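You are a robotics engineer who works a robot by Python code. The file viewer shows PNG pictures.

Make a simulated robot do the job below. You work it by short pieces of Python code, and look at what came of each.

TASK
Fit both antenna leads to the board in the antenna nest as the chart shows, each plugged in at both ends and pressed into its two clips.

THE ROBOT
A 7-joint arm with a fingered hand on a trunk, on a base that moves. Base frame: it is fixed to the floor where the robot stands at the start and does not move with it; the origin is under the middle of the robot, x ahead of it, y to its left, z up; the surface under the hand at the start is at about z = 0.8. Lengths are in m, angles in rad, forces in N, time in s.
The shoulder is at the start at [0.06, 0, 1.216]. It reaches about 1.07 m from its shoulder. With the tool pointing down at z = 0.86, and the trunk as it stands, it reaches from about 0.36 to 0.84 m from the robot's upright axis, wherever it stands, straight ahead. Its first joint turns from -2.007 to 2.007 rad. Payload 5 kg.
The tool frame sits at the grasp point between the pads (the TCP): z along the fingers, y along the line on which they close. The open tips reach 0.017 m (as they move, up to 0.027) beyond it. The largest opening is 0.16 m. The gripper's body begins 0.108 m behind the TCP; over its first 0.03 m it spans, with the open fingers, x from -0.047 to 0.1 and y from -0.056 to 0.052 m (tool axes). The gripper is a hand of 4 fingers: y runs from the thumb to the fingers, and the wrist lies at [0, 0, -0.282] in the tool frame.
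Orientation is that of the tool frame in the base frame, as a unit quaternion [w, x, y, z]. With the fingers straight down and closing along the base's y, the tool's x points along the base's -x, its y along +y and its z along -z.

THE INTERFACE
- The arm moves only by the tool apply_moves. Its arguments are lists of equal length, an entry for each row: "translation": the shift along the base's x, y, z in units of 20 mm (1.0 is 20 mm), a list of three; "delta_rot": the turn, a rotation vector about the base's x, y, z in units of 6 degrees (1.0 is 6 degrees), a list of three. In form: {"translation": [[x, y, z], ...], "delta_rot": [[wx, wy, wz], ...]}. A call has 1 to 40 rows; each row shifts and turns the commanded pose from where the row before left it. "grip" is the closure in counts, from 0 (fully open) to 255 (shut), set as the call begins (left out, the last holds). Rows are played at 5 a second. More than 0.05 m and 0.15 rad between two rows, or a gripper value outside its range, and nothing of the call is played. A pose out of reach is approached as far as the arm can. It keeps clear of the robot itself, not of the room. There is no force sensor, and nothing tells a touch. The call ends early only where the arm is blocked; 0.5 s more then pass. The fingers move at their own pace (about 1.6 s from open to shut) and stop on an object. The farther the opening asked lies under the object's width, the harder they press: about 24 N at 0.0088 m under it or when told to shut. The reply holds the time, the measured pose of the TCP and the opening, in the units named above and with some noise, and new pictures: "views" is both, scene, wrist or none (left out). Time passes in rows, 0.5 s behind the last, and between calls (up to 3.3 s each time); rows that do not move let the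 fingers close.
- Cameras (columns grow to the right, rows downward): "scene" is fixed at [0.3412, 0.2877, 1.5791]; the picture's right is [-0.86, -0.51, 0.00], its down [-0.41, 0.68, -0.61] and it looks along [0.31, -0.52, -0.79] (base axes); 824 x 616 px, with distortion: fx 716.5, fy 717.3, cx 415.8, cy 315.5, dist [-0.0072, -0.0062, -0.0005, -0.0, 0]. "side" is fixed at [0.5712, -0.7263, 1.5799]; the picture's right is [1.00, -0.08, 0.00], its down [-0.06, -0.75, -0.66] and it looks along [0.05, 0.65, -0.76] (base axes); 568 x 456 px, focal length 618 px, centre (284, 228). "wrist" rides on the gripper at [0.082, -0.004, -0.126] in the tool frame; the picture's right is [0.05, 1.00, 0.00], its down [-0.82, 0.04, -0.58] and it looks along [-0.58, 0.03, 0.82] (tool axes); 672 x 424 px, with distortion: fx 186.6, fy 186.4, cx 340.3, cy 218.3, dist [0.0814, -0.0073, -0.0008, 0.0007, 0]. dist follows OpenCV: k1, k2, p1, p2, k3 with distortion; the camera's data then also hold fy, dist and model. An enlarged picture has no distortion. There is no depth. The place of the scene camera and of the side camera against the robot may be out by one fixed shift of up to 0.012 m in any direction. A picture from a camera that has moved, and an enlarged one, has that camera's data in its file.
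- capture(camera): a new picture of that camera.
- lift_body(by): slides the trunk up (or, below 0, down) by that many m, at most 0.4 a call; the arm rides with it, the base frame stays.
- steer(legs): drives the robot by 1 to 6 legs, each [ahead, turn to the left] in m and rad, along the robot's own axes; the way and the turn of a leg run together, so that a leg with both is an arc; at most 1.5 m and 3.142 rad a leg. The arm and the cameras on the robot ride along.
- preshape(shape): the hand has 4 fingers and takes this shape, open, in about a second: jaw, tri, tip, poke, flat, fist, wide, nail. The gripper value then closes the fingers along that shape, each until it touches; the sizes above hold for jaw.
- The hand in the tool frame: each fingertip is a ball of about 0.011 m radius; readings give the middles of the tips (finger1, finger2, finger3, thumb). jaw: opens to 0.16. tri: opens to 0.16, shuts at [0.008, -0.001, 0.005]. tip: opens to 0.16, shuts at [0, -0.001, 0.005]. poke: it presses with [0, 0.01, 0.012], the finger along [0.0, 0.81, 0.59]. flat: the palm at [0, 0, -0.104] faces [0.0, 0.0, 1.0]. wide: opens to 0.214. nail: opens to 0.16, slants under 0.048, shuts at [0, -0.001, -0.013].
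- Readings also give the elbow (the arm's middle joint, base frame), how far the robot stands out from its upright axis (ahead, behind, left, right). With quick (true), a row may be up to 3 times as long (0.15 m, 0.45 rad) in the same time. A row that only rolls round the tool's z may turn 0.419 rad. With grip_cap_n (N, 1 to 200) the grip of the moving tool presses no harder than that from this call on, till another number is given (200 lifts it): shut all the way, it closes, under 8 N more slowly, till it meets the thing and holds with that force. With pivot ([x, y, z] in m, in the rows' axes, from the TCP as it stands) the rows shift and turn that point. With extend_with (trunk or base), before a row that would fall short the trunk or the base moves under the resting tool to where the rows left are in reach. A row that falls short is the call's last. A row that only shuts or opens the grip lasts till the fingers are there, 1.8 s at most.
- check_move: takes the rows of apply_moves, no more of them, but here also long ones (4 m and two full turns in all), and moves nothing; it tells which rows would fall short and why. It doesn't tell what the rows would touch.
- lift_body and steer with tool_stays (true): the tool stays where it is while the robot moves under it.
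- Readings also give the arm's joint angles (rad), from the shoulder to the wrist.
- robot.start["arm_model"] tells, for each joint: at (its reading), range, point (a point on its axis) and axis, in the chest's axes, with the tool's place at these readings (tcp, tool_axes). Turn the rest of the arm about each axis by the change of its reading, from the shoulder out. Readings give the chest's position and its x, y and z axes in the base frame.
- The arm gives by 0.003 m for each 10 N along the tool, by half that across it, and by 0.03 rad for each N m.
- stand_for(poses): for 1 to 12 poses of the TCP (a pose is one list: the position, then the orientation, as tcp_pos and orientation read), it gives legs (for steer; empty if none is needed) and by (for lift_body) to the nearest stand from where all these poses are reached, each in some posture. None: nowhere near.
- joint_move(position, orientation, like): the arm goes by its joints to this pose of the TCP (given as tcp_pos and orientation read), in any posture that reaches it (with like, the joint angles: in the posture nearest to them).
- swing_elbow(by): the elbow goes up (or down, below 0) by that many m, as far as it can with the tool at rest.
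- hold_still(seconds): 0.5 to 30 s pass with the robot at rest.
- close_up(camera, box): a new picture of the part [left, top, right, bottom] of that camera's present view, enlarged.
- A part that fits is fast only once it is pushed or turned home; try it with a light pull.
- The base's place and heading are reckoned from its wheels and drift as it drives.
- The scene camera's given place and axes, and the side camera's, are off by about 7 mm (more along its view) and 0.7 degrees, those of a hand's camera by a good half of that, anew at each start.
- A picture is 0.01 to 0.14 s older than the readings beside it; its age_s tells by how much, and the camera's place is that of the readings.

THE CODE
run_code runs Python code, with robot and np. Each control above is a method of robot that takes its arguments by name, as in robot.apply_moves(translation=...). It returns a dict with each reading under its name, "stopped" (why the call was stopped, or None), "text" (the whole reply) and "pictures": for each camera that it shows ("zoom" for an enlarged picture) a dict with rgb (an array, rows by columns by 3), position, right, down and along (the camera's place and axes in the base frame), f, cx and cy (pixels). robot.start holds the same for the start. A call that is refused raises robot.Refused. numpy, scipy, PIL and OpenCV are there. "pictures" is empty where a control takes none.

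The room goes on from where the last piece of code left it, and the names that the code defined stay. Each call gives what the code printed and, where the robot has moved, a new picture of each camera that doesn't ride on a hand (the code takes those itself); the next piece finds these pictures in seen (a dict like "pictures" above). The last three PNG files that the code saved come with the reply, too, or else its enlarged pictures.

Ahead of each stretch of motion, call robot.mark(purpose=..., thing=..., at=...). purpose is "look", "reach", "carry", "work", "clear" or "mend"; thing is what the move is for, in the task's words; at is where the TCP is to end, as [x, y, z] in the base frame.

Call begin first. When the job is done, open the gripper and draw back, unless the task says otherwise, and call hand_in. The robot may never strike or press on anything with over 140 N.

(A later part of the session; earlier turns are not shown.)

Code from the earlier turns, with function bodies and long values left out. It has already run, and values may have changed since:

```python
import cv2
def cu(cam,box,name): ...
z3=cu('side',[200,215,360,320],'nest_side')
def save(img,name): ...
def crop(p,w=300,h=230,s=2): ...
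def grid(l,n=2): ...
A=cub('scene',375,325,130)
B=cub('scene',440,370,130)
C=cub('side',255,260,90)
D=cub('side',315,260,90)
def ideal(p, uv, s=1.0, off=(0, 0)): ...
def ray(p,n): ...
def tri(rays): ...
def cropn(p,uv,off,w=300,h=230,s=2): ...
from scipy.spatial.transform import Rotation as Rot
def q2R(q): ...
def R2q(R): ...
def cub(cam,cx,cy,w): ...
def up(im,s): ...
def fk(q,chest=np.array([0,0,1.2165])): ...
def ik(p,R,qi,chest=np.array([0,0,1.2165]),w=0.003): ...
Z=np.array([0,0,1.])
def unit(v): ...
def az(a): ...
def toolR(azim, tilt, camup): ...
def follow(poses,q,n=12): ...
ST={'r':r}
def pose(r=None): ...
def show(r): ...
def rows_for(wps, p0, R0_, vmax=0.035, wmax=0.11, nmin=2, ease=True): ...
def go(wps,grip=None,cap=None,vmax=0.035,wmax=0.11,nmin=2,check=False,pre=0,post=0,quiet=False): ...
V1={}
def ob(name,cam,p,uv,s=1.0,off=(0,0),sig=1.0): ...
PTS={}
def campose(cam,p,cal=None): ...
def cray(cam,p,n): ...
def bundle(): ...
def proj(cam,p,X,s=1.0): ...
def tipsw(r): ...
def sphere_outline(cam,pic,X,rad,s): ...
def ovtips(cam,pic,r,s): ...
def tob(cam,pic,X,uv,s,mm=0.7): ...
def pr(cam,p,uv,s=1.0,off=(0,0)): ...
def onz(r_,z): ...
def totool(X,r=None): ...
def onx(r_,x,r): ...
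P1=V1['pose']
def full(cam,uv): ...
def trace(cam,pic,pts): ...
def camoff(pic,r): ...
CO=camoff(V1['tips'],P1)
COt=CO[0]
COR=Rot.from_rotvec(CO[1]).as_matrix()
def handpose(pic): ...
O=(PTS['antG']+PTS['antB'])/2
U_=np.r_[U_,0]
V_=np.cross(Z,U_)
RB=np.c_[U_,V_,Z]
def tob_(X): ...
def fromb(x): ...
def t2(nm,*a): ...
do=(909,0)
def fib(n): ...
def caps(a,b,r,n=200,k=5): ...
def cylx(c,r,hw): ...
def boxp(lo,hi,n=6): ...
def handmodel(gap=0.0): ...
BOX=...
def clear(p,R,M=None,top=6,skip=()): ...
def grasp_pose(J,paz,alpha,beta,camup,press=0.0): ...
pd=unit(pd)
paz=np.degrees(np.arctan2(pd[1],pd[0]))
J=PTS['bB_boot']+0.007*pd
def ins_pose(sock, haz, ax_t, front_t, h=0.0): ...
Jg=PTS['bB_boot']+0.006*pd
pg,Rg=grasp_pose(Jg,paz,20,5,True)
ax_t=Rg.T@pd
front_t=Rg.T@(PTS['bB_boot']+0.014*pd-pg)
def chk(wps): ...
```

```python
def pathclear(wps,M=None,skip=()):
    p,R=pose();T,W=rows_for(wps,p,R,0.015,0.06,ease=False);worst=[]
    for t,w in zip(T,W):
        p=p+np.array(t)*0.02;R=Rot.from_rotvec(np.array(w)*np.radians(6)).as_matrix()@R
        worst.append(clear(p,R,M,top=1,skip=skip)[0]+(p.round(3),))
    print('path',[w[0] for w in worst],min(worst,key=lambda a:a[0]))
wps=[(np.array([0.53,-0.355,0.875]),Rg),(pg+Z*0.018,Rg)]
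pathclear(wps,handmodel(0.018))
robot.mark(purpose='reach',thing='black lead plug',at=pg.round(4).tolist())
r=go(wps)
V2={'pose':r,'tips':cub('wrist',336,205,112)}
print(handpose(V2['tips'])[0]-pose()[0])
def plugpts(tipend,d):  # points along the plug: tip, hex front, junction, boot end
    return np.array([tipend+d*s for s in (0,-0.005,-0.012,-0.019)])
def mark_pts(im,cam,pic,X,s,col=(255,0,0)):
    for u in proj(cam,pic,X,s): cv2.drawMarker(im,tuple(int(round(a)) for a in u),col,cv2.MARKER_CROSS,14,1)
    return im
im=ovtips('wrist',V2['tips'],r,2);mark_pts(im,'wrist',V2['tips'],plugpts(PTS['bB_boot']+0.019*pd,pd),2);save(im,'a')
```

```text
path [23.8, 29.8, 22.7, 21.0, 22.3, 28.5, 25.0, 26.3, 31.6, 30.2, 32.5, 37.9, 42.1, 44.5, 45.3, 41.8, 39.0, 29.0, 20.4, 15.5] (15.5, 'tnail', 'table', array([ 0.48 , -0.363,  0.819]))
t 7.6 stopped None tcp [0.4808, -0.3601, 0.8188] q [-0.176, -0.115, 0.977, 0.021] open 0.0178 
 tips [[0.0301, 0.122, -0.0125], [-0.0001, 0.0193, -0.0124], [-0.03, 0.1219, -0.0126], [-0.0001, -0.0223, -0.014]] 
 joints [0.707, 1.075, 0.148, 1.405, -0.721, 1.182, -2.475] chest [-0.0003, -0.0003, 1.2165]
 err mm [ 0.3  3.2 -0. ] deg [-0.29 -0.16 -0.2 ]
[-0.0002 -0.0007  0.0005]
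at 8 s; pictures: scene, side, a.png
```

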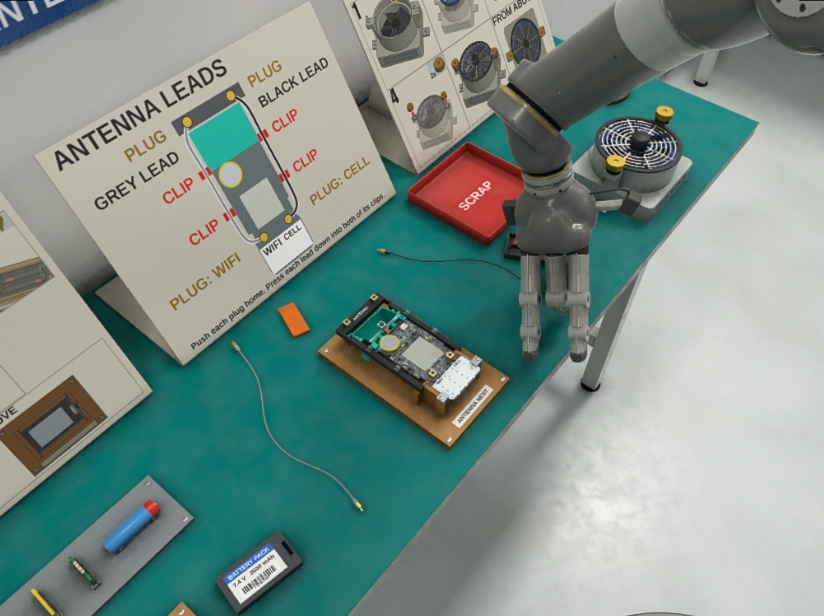

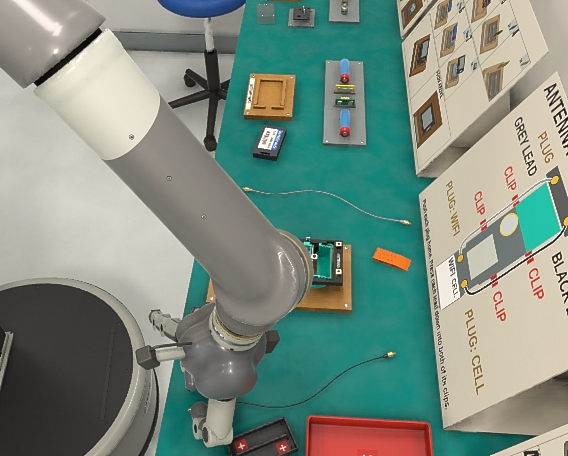

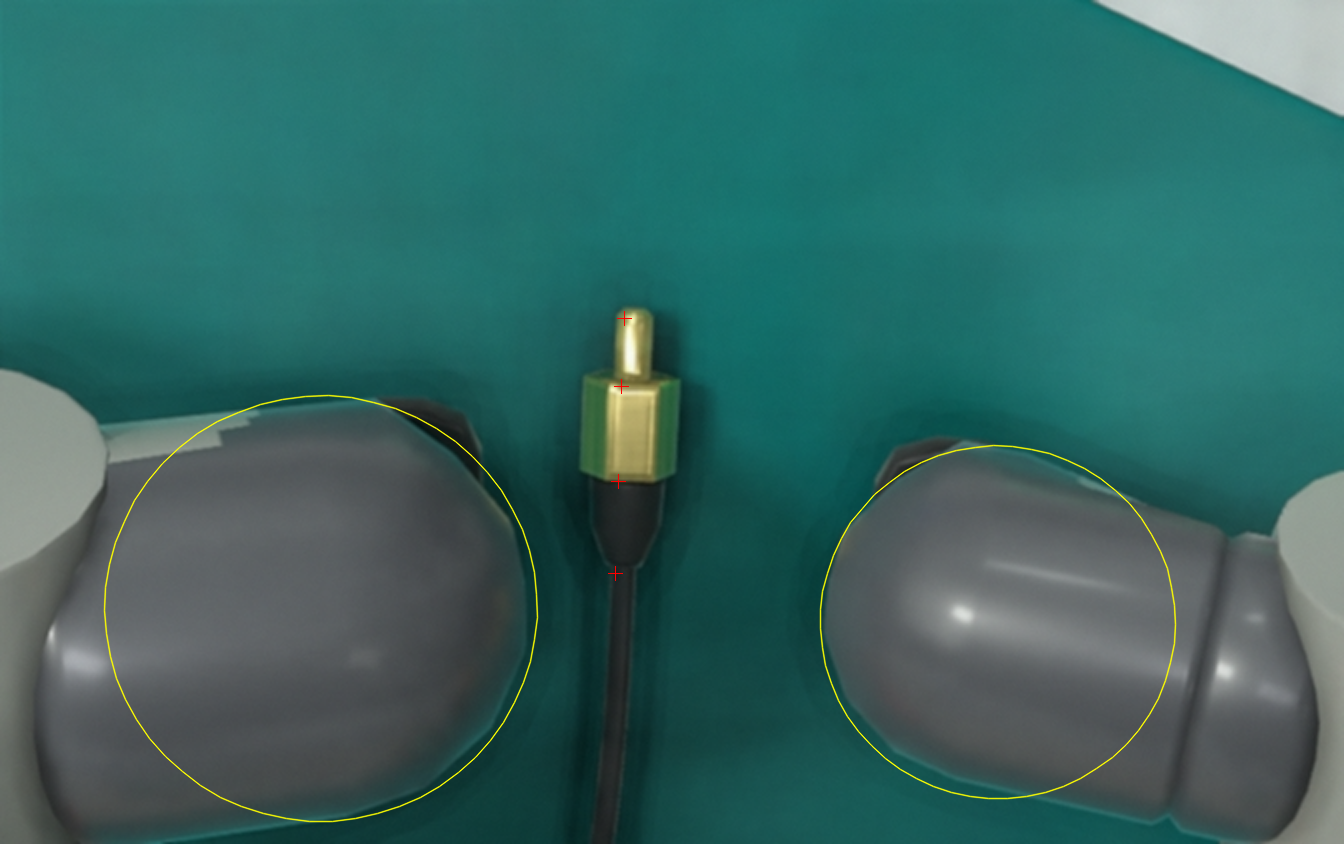

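```python
ob('bB_tip','wrist',V2['tips'],(634,311),2,sig=2);ob('bB_boot','wrist',V2['tips'],(624,567),2,sig=2)
sd=bundle();print({n:PTS[n] for n in('bB_tip','bB_boot','cell','antB')})
ZP=0.8037
tipw=onz(pr('wrist',V2['tips'],(634,307),2),ZP);frw=onz(pr('wrist',V2['tips'],(632,376),2),ZP);jw=onz(pr('wrist',V2['tips'],(628,471),2),ZP);bw=onz(pr('wrist',V2['tips'],(624,567),2),ZP)
print(tipw,frw,jw,bw,[np.linalg.norm(a-b) for a,b in((tipw,frw),(frw,jw),(jw,bw))])
pd=unit(tipw-bw);paz=np.degrees(np.arctan2(pd[1],pd[0]));print(paz)
pg,Rg=grasp_pose(jw-0.001*pd,paz,20,5,True,press=0.0007)
def hand_now():
    pic=robot.capture(camera='wrist')['pictures']['wrist'];return handpose(pic)
def goh(wps,**kw):
    # targets for the hand as the wrist picture places it; moves are relative
    ph,Rh=hand_now();p,R=pose()
    r=go([(w[0]-ph+p,w[1]@Rh.T@R) for w in wps],**kw)
    if not kw.get('check'):
        ph,Rh=hand_now();print(' hand',ph,'err mm',((ph-wps[-1][0])*1000).round(1),'deg',np.degrees(Rot.from_matrix(Rh@wps[-1][1].T).as_rotvec()).round(2))
    return r
r=goh([(pg+Z*0.007,Rg),(pg,Rg)],vmax=0.006)
V3={'pose':r,'tips':cub('wrist',336,205,112)}
save(up(V3['tips']['rgb'],2),'a')
```

```text
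rms 0.290635770156048
scene [-0.0015 -0.0005  0.008   0.0049  0.0021 -0.0082] sd [0.002  0.0034 0.0014 0.0035 0.0021 0.0013]
side [ 0.0009  0.0024 -0.0003  0.0004 -0.005  -0.0031] sd [0.0023 0.0022 0.0011 0.0026 0.0026 0.0014]
wrist [ 0.0036 -0.0006  0.0008 -0.0026  0.0033  0.0029] sd [0.0004 0.0004 0.0008 0.0011 0.001  0.0016]
{'bB_tip': array([ 0.4718, -0.3655,  0.8039]), 'bB_boot': array([ 0.4902, -0.3614,  0.804 ]), 'cell': array([ 0.5634, -0.1645,  0.8556]), 'antB': array([ 0.692 , -0.1916,  0.8554])}
[ 0.4714 -0.3656  0.8037] [ 0.4763 -0.3644  0.8037] [ 0.4832 -0.3629  0.8037] [ 0.4903 -0.3613  0.8037] [np.float64(0.0050286409064995066), np.float64(0.007064142170466305), np.float64(0.0073059355454054235)]
-167.3511358541363
t 8.9 stopped None tcp [0.4814, -0.3636, 0.801] q [-0.178, -0.116, 0.977, 0.024] open 0.0184 
 tips [[0.0301, 0.122, -0.0125], [-0.0001, 0.0193, -0.0124], [-0.03, 0.1219, -0.0126], [-0.0001, -0.0223, -0.014]] 
 joints [0.709, 1.117, 0.145, 1.372, -0.721, 1.176, -2.478] chest [-0.0005, -0.0003, 1.2166]
 err mm [ 1.6 -1.5  1.3] deg [-0.01  0.12  0.21]
 hand [ 0.4797 -0.3629  0.8013] err mm [ 0.1 -0.1  1.2] deg [-0.06  0.07  0.07]
at 9 s; pictures: scene, side, a.png
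```

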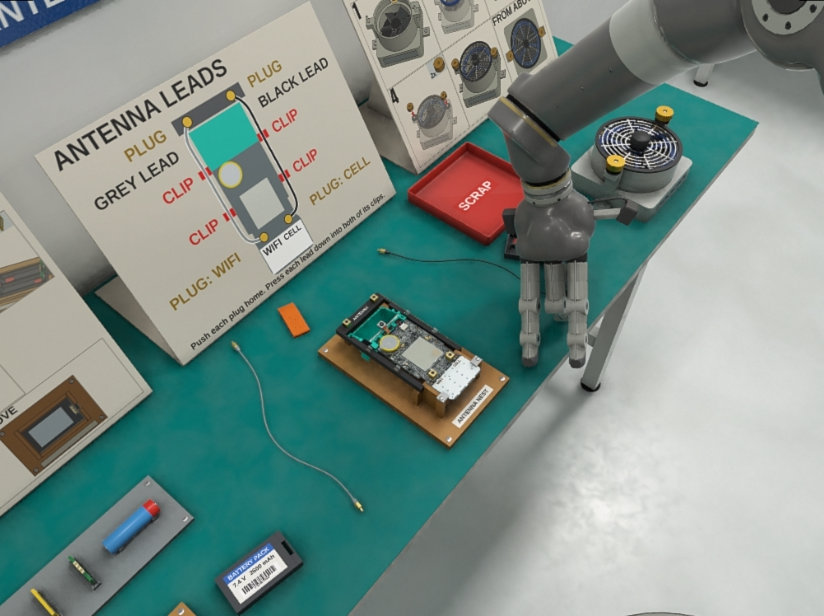

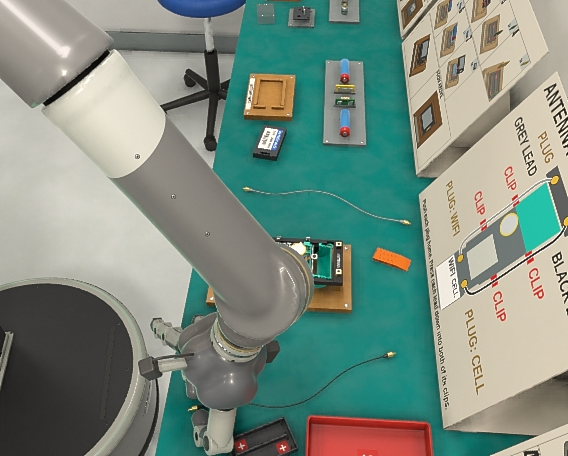

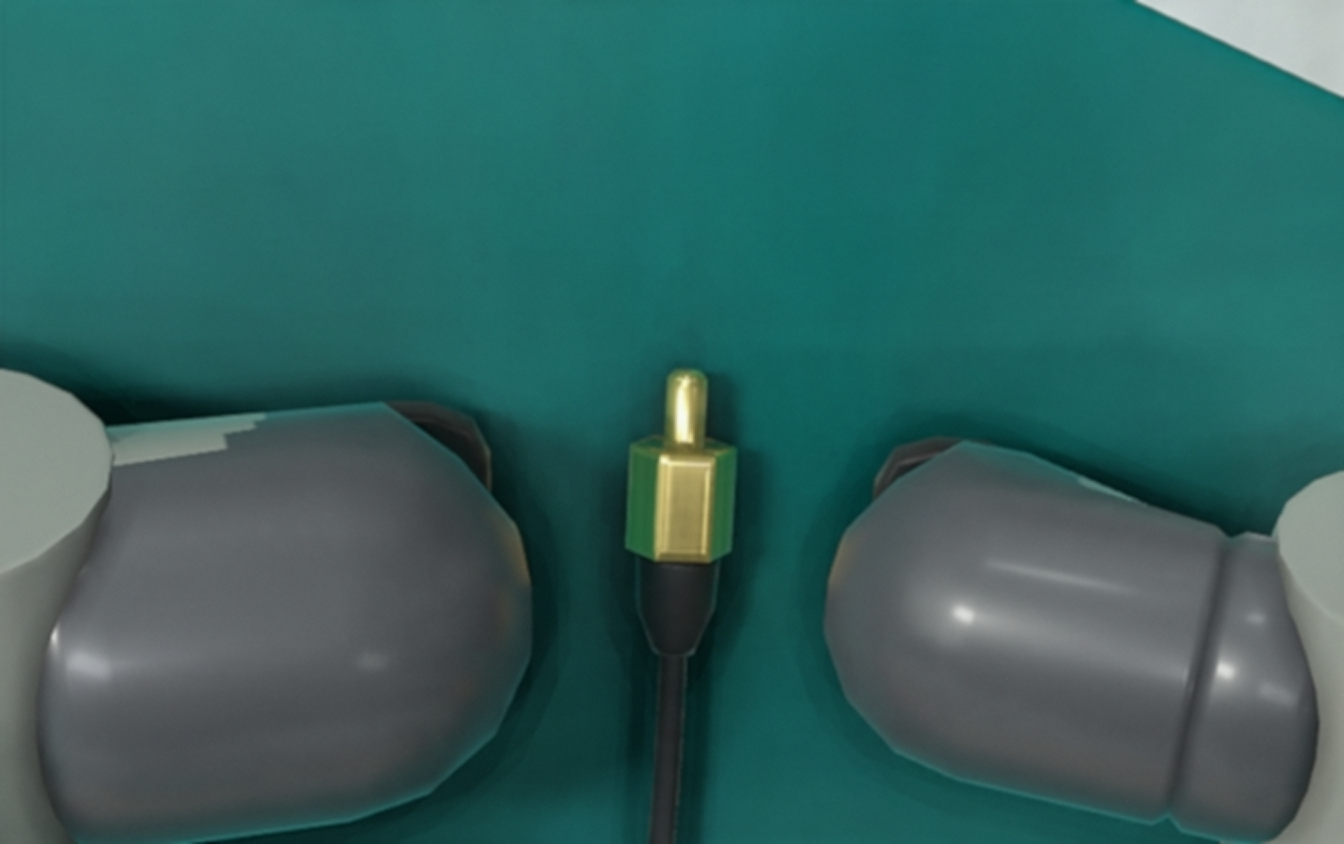

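```python
def grip(g,cap=None,n=1):
    kw={} if cap is None else {'grip_cap_n':cap}
    r=robot.apply_moves(translation=[[0,0,0]]*n,delta_rot=[[0,0,0]]*n,grip=g,**kw);ST['r']=r;show(r);return r
r=grip(255,5)
V4={'pose':r,'tips':cub('wrist',336,205,112)}
print(handpose(V4['tips'])[0])
save(up(V4['tips']['rgb'],2),'a')
```

```text
t 10.2 stopped None tcp [0.4813, -0.3634, 0.8016] q [-0.178, -0.117, 0.977, 0.024] open 0.0 
 tips [[0.0298, 0.1188, -0.0097], [-0.0003, 0.0086, -0.0108], [-0.0306, 0.1193, -0.0097], [-0.0006, -0.014, -0.0136]] 
 joints [0.709, 1.117, 0.147, 1.374, -0.721, 1.175, -2.478] chest [-0.0004, -0.0003, 1.2165]
[ 0.4805 -0.3649  0.8011]
at 10 s; pictures: scene, side, a.png
```

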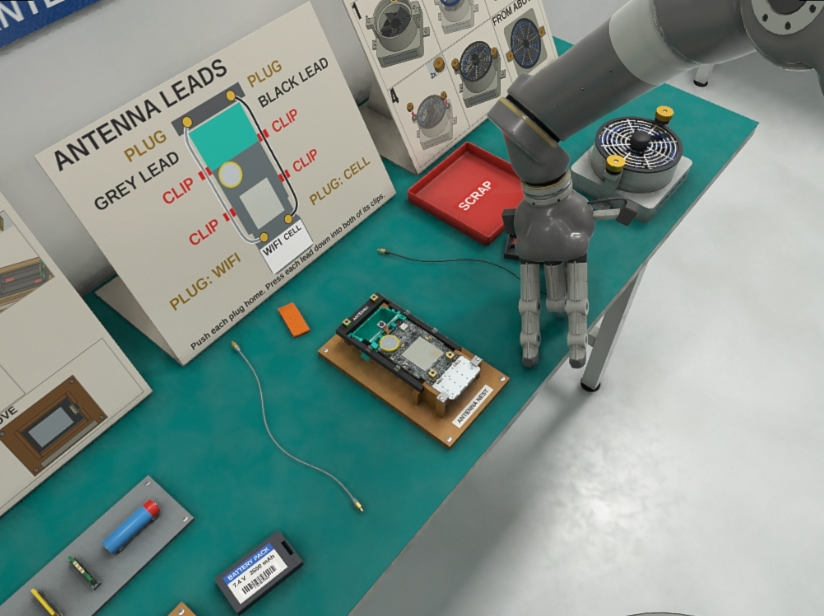

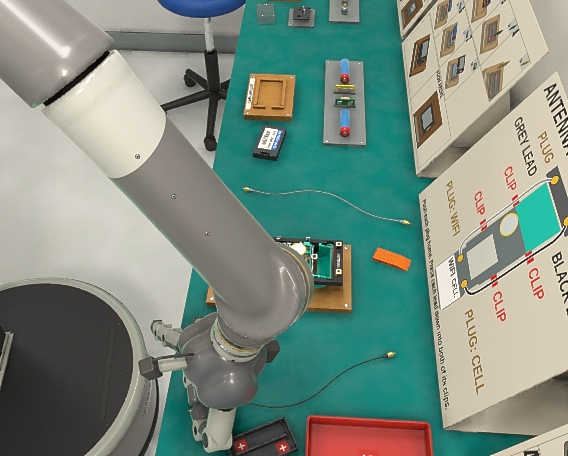

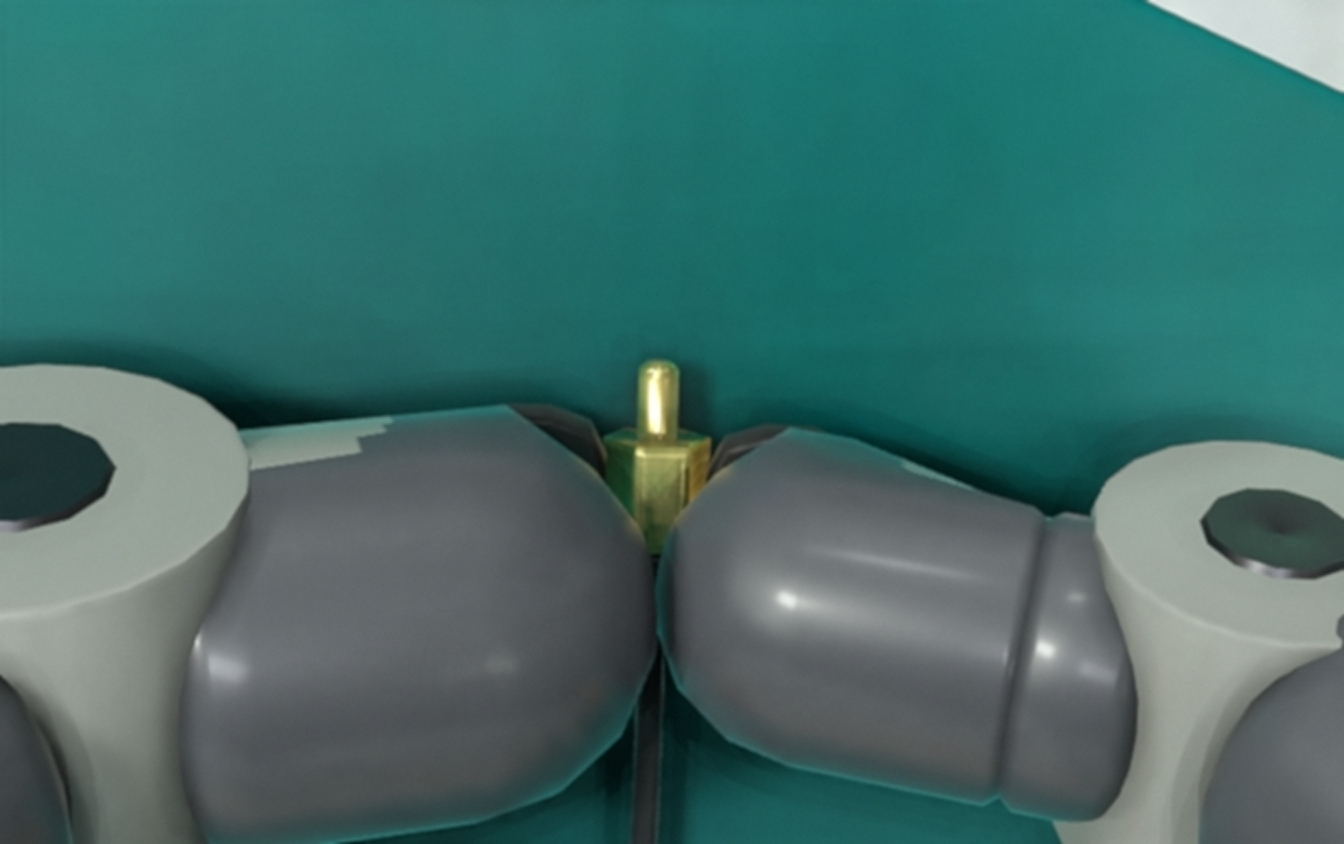

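```python
def rel(dp,dR=None,**kw):
    p,R=pose();return go([(p+np.array(dp),(dR if dR is not None else np.eye(3))@R)],**kw)
robot.mark(purpose='carry',thing='black lead plug to the CELL socket',at=[0.560,-0.165,0.858])
r=rel([0,0,0.03],vmax=0.008)
V5={'pose':r,'tips':cub('wrist',336,205,112)}
def pixof(cam,X):
    return proj(cam,robot.start['pictures'][cam],X)[0]
def look(cam,X,w=None):
    if cam=='wrist':
        pic=robot.capture(camera='wrist')['pictures']['wrist'];o,R=campose('wrist',pic);v=(np.array(X)-o)@R
        K=np.array([[pic['f'],0,pic['cx']],[0,pic['fy'],pic['cy']],[0,0,1]])
        u=cv2.projectPoints(v[None],np.zeros(3),np.zeros(3),K,pic['dist'])[0][0,0]
    else: u=pixof(cam,X)
    return cub(cam,u[0],u[1],w or {'scene':130,'side':90,'wrist':112}[cam])
V5['side']=look('side',pose()[0]);V5['scene']=look('scene',pose()[0])
save(up(V5['tips']['rgb'],2),'a');save(up(V5['side']['rgb'],2),'b');save(up(V5['scene']['rgb'],1.5),'c')
```

```text
t 11.8 stopped None tcp [0.4812, -0.3632, 0.8308] q [-0.178, -0.117, 0.977, 0.024] open 0.0 
 tips [[0.0296, 0.111, -0.0036], [0.0007, 0.0077, -0.0112], [-0.0299, 0.1149, -0.0062], [-0.0006, -0.014, -0.0136]] 
 joints [0.712, 1.059, 0.15, 1.4, -0.721, 1.21, -2.501] chest [-0.0003, -0.0003, 1.2165]
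 err mm [-0.1  0.2 -0.8] deg [0. 0. 0.]
at 12 s; pictures: scene, side, a.png, b.png, c.png
```

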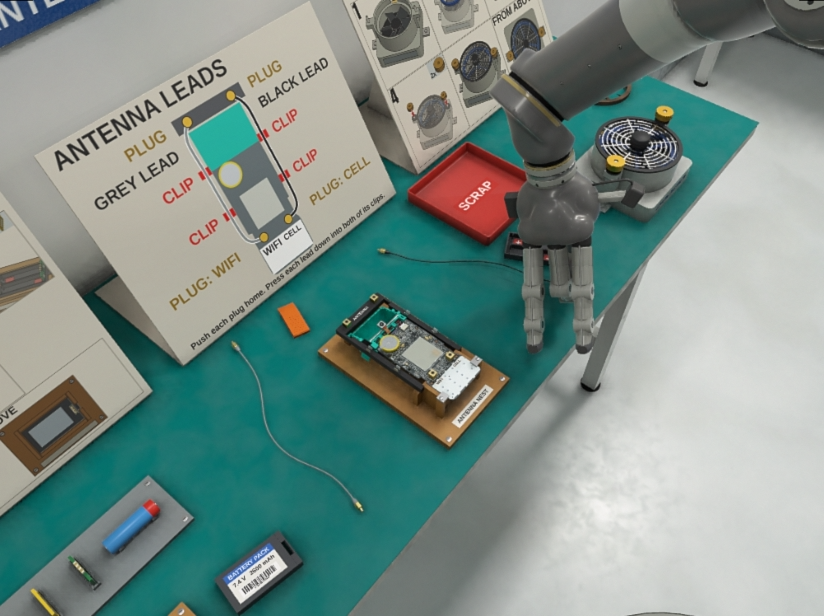

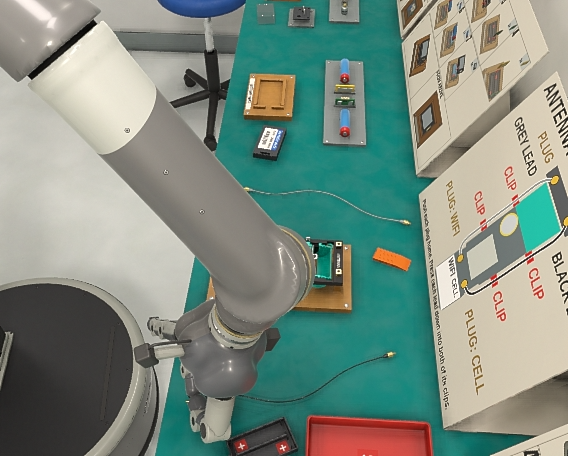

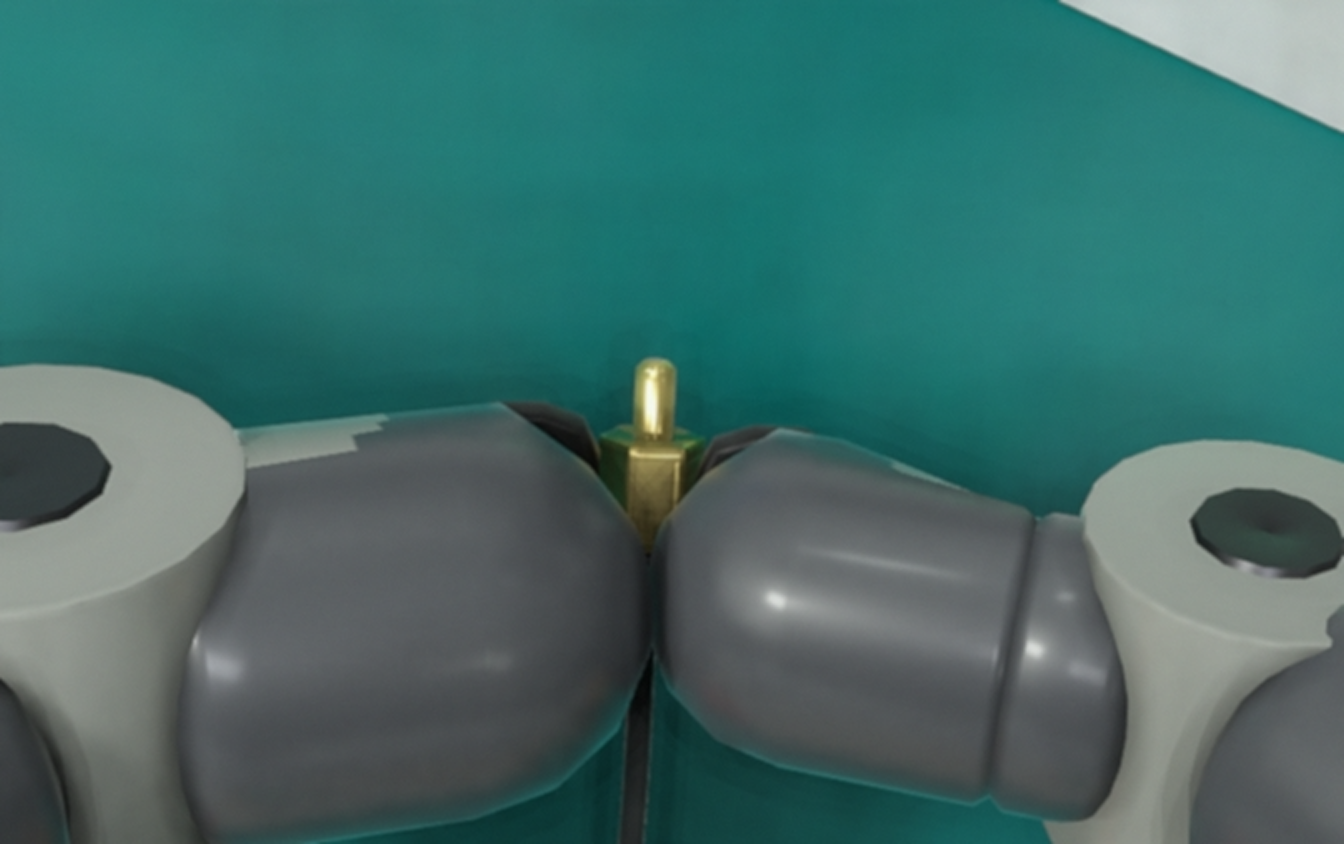

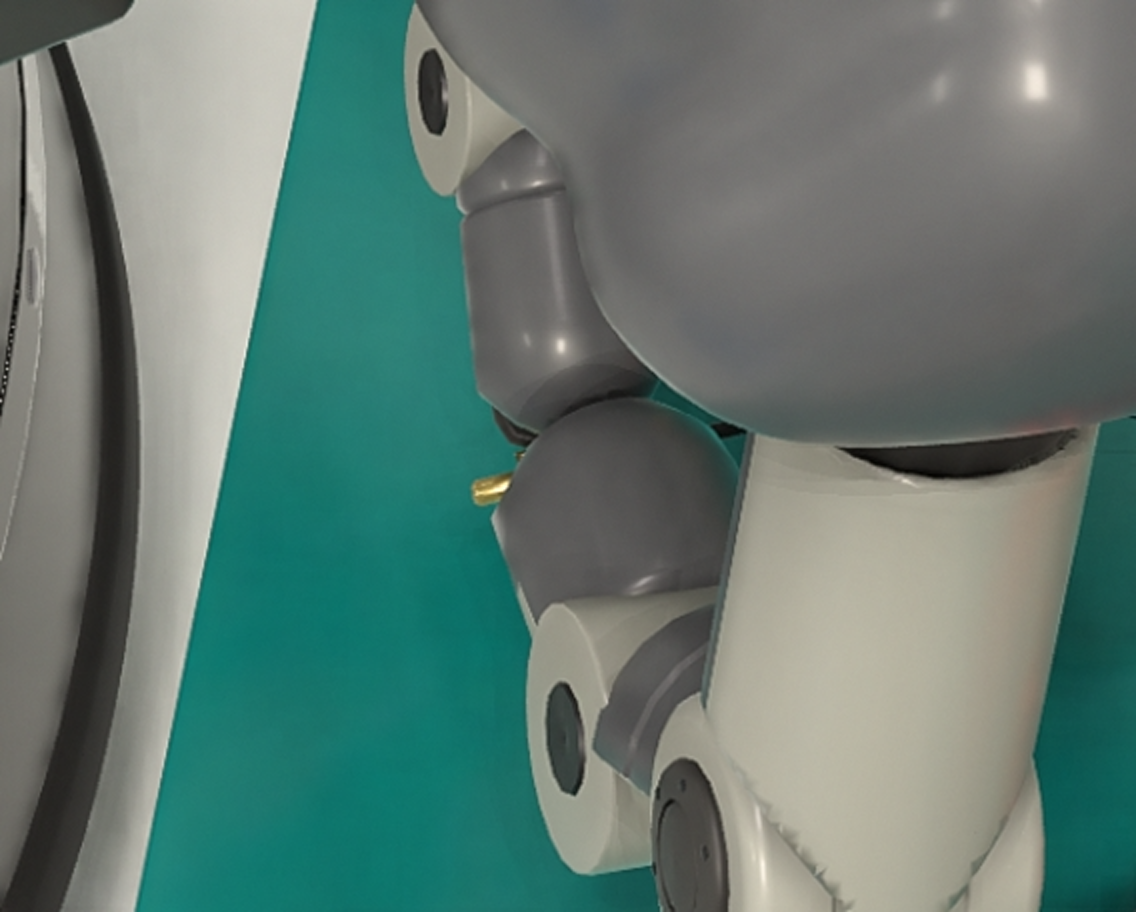

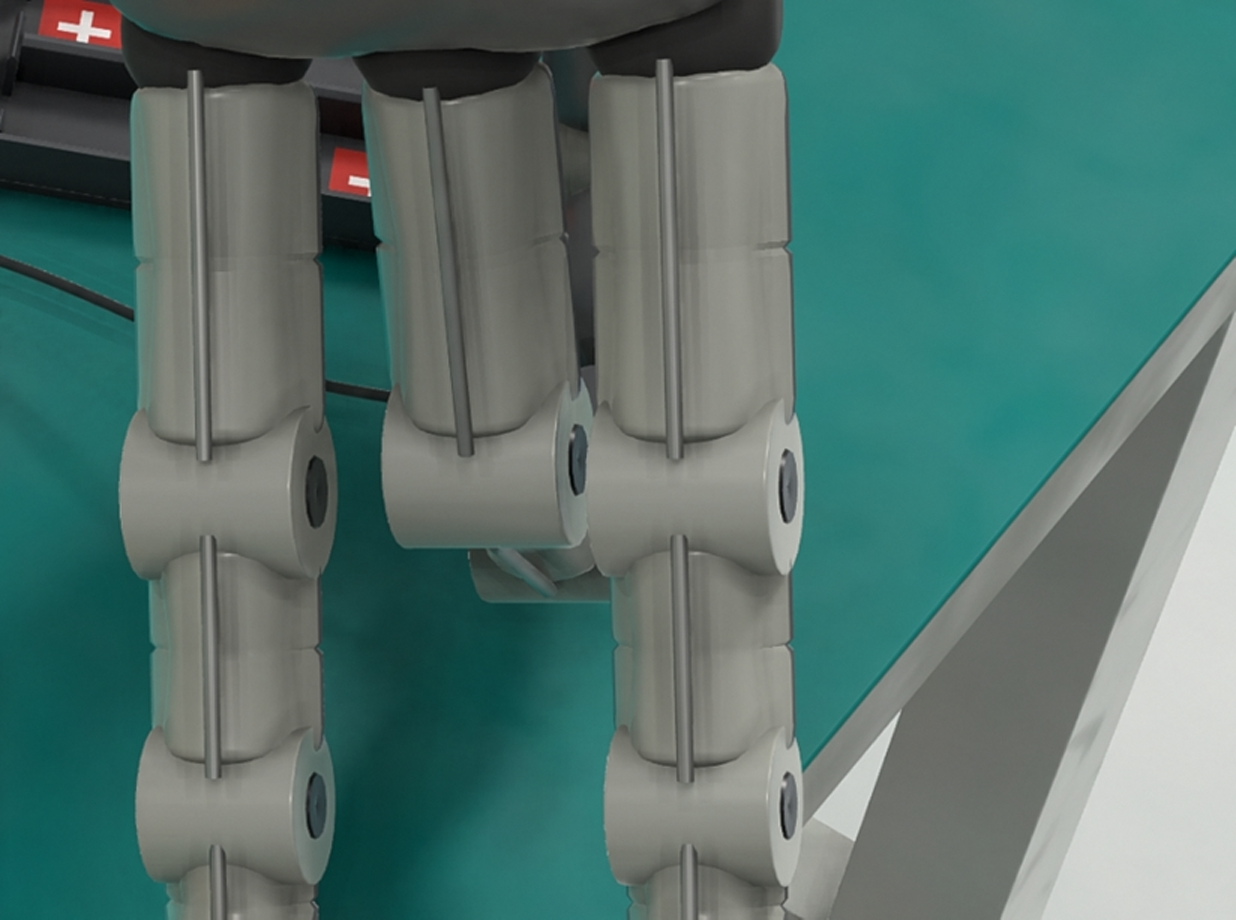

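```python
def inhand(pic,X): p,R=handpose(pic);return (np.array(X)-p)@R
X,e=tri([pr('wrist',V5['tips'],(655,361),2),pr('side',V5['side'],(473,492),2)]);print(inhand(V5['tips'],X),e)
print('on table',inhand(V3['tips'],onz(pr('wrist',V3['tips'],(687,371),2),ZP)),inhand(V4['tips'],onz(pr('wrist',V4['tips'],(659,362),2),ZP)))
dR=Rot.from_rotvec(pose()[1][:,1]*np.radians(-12)).as_matrix()
print((dR@pose()[1])[:,2],pose()[1][:,2])
r=rel([0.015,0.025,0.04],dR,vmax=0.015,grip=255,cap=10,post=2)
V6={'pose':r,'tips':cub('wrist',336,205,112)}
V6['side']=look('side',pose()[0])
save(up(V6['tips']['rgb'],2),'a');save(up(V6['side']['rgb'],2),'b')
```

```text
[ 0.0106 -0.0021 -0.0013] [0.000176002151388934, 0.00017600215138895522]
on table [ 0.009  -0.0001  0.0007] [ 0.0097 -0.0019  0.0006]
[-0.1565  0.0544 -0.9862] [-0.3533  0.0052 -0.9355]
t 13.5 stopped None tcp [0.4964, -0.3379, 0.8705] q [-0.076, -0.115, 0.99, 0.038] open 0.0 
 tips [[0.0297, 0.1038, 0.0003], [0.0007, 0.0077, -0.0112], [-0.0301, 0.1121, -0.0048], [-0.0006, -0.014, -0.0136]] 
 joints [0.822, 0.899, 0.258, 1.593, -0.599, 1.005, -2.471] chest [0.0, -0.0003, 1.2165]
 err mm [ 0.2  0.3 -0.3] deg [0.21 0.15 0.12]
at 13 s; pictures: scene, side, a.png, b.png
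```

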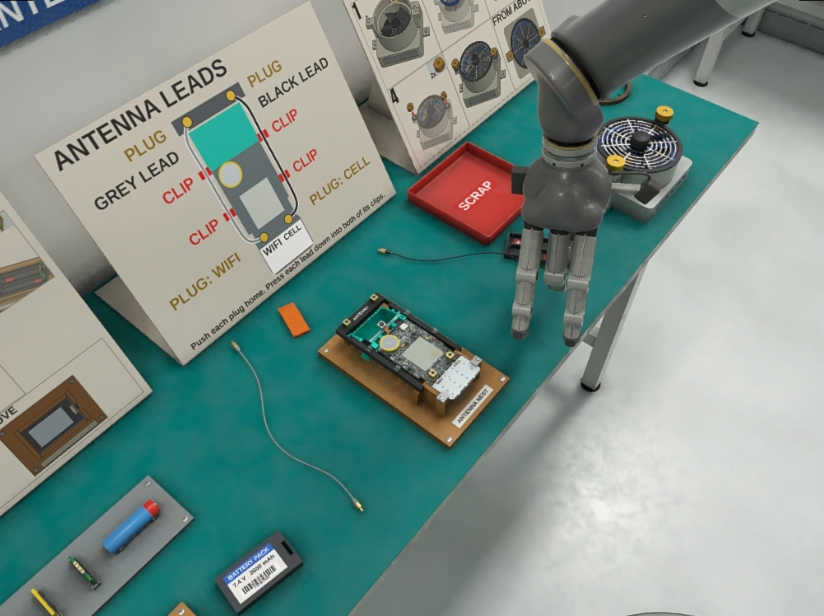

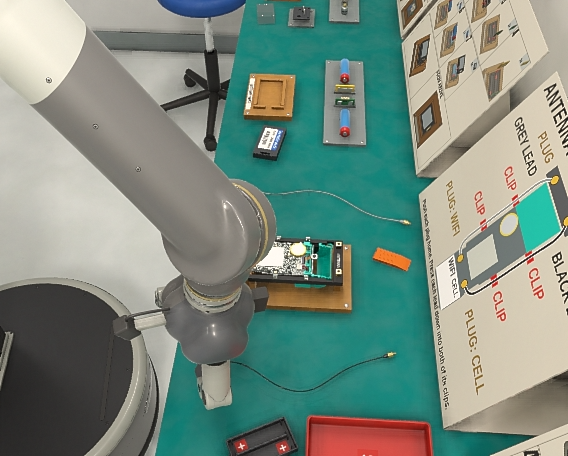

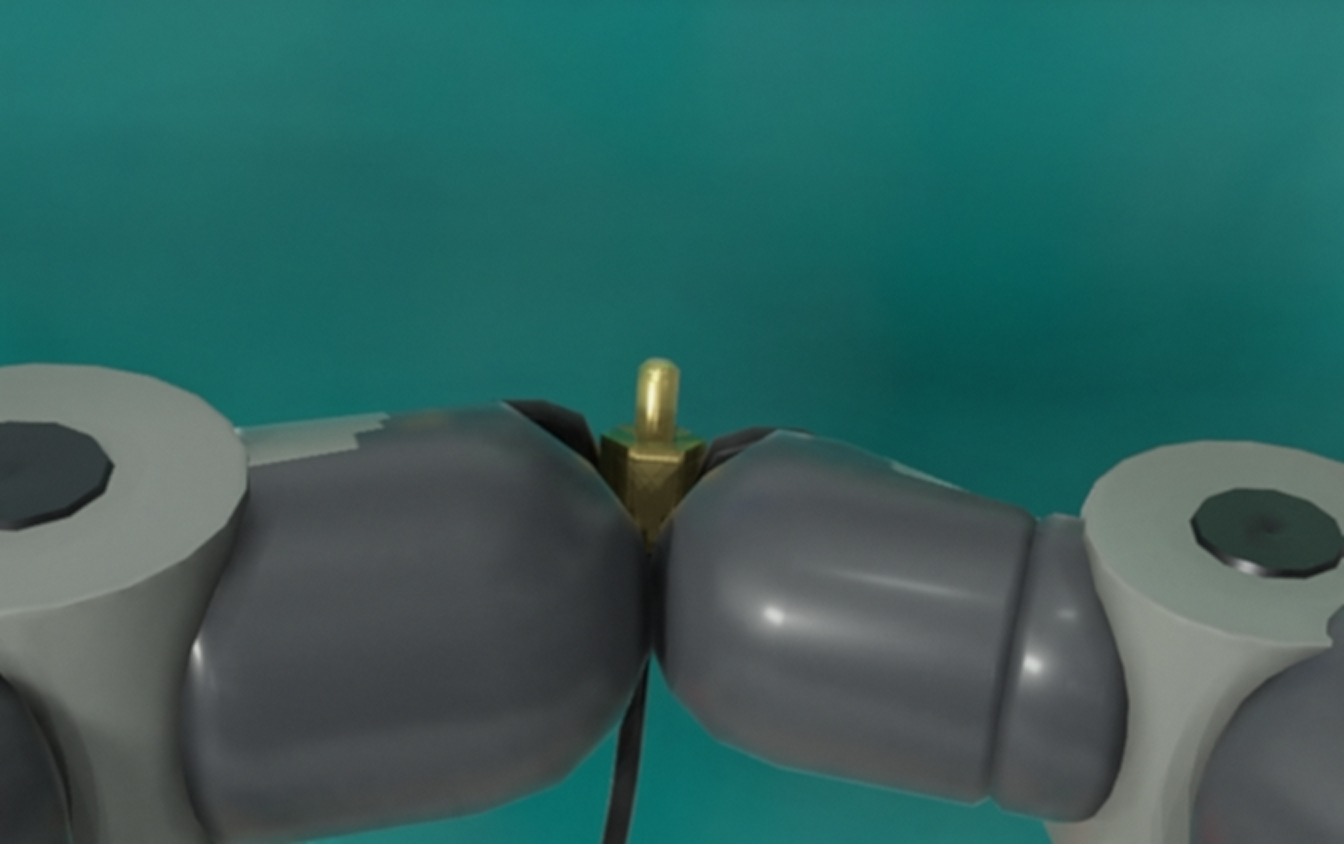

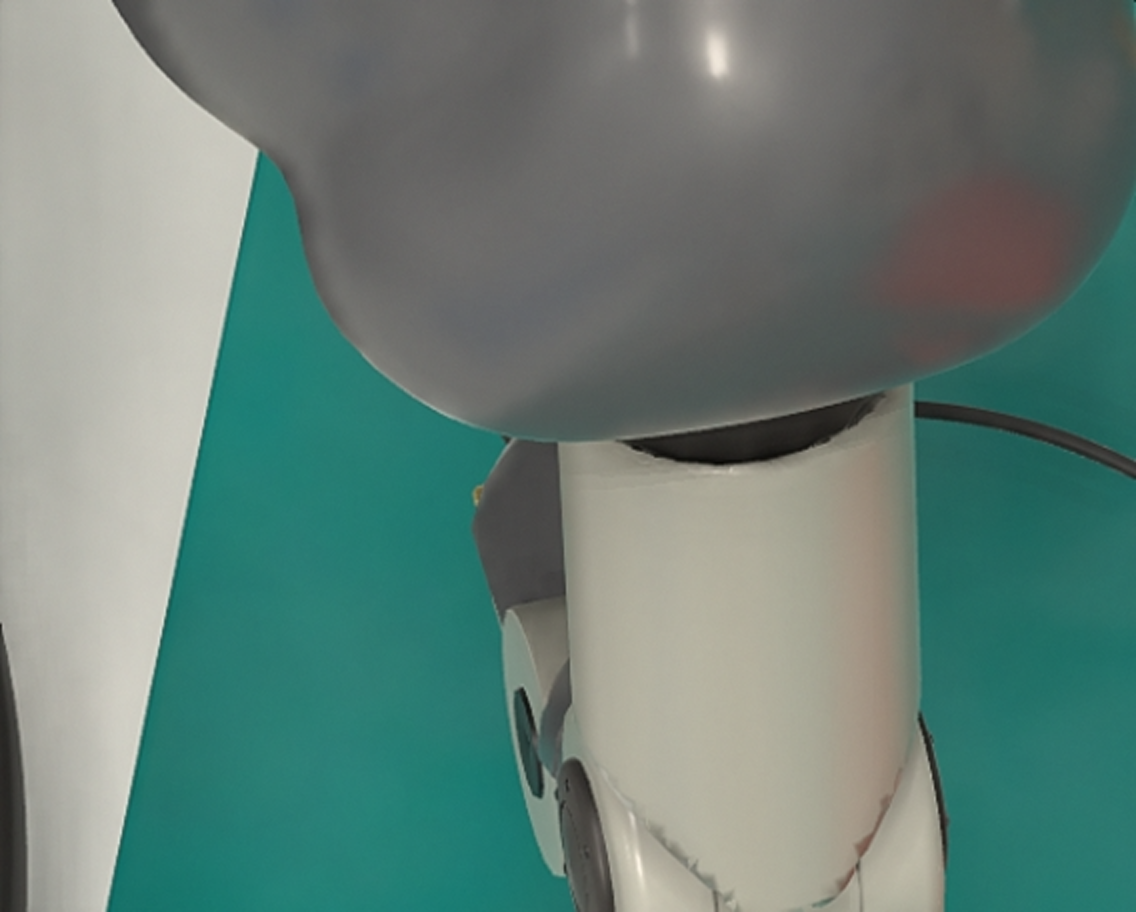

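```python
def handmodel_now(r=None,gap=0.0):
    r=r or ST['r'];M=handmodel(gap)
    for nm,i in(('park1',0),('park3',2)):
        t=np.array(r['fingertips'][i]);b=np.array([t[0],.04,-.11]);M[nm]=caps(t,b,.0135,120,10)
    return M
ax_t=unit([0.9397,0.0,0.342]);tip_t=np.array([0.0103,-0.0019,-0.0005]);front_t=tip_t-0.005*ax_t
pi_,Ri=ins_pose(PTS['cell'],168,ax_t,front_t)
print(clear(pi_,Ri,handmodel_now(),top=8))
p,R=pose();Rm=Rot.from_rotvec(Rot.from_matrix(Ri@R.T).as_rotvec()*0.6).as_matrix()@R
wps=[(np.array([0.535,-0.235,0.905]),Rm),(pi_+Z*0.035,Ri),(pi_+Z*0.016,Ri)]
pathclear(wps,handmodel_now());goh(wps,check=True,vmax=0.025,wmax=0.1)
```

```text
[(0.4, 'ttip', 'cell'), (1.1, 'tnail', 'cell'), (2.5, 'fnail', 'cell'), (2.8, 'ftip', 'wifi'), (3.0, 'fdip', 'board'), (3.4, 'tdip', 'clampB'), (14.4, 'park1', 'clampG'), (32.0, 'cam', 'table')]
path [37.3, 33.4, 30.4, 29.2, 29.8, 31.6, 34.3, 37.3, 36.7, 33.4, 30.8, 28.3, 25.9, 24.4, 22.7, 18.9, 14.0, 10.9, 9.2, 10.5, 14.6, 18.9, 22.7, 25.9, 25.4, 12.5] (9.2, 'park1', 'clampG', array([ 0.549, -0.205,  0.901]))
18 rows: every row is in reach
fingertips at the last pose, as now bent (base frame): [[0.58, -0.06, 0.849], [0.559, -0.154, 0.881], [0.597, -0.056, 0.907], [0.552, -0.175, 0.882]]
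at 13 s; pictures: scene, side
```

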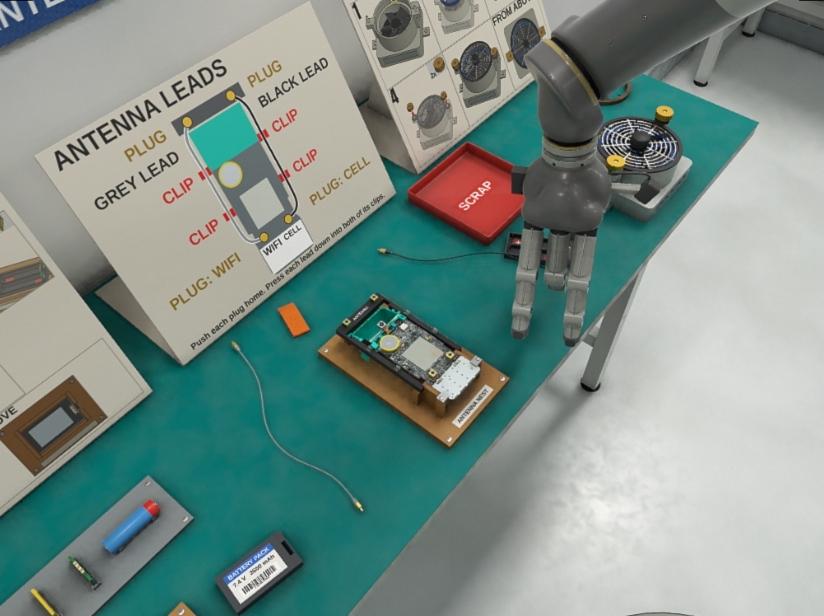

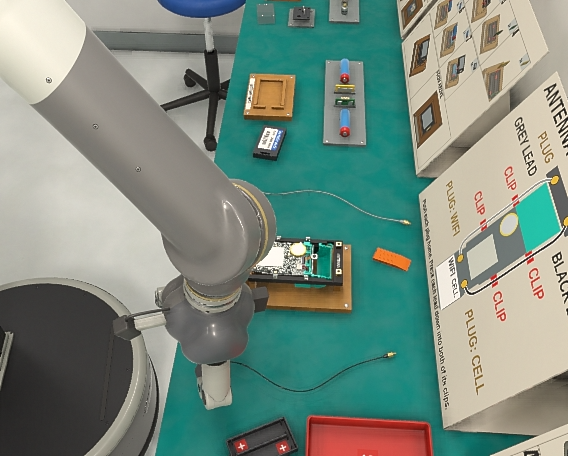

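```python
wps=[(np.array([0.535,-0.24,0.922]),Rm),(pi_+Z*0.055+[0,-0.012,0],Ri),(pi_+Z*0.03,Ri)]
r=goh(wps,vmax=0.025,wmax=0.1)
def views(X,sv=True,wy=205):
    V={'pose':ST['r'],'tips':cub('wrist',336,wy,112),'side':look('side',X),'scene':look('scene',X)}
    if sv: save(up(V['tips']['rgb'],2),'a');save(up(V['side']['rgb'],2),'b');save(up(V['scene']['rgb'],1.5),'c')
    return V
V7=views(PTS['cell']+Z*0.02,wy=175)
```

```text
t 17.5 stopped None tcp [0.5685, -0.1641, 0.8906] q [0.57, 0.087, 0.815, -0.063] open 0.0 
 tips [[0.0304, 0.0981, 0.0031], [-0.0007, 0.0074, -0.0112], [-0.0301, 0.0992, 0.0027], [-0.0006, -0.014, -0.0136]] 
 joints [1.201, 1.299, 0.62, 2.402, 0.068, -1.555, -1.908] chest [-0.0003, -0.0002, 1.2167]
 err mm [ 0.6 -0.5 -0.7] deg [-0.2   0.02 -0.36]
 hand [ 0.5691 -0.1635  0.8915] err mm [ 1.4 -0.   1.4] deg [-0.17  0.11 -0.16]
at 18 s; pictures: scene, side, a.png, b.png, c.png
```

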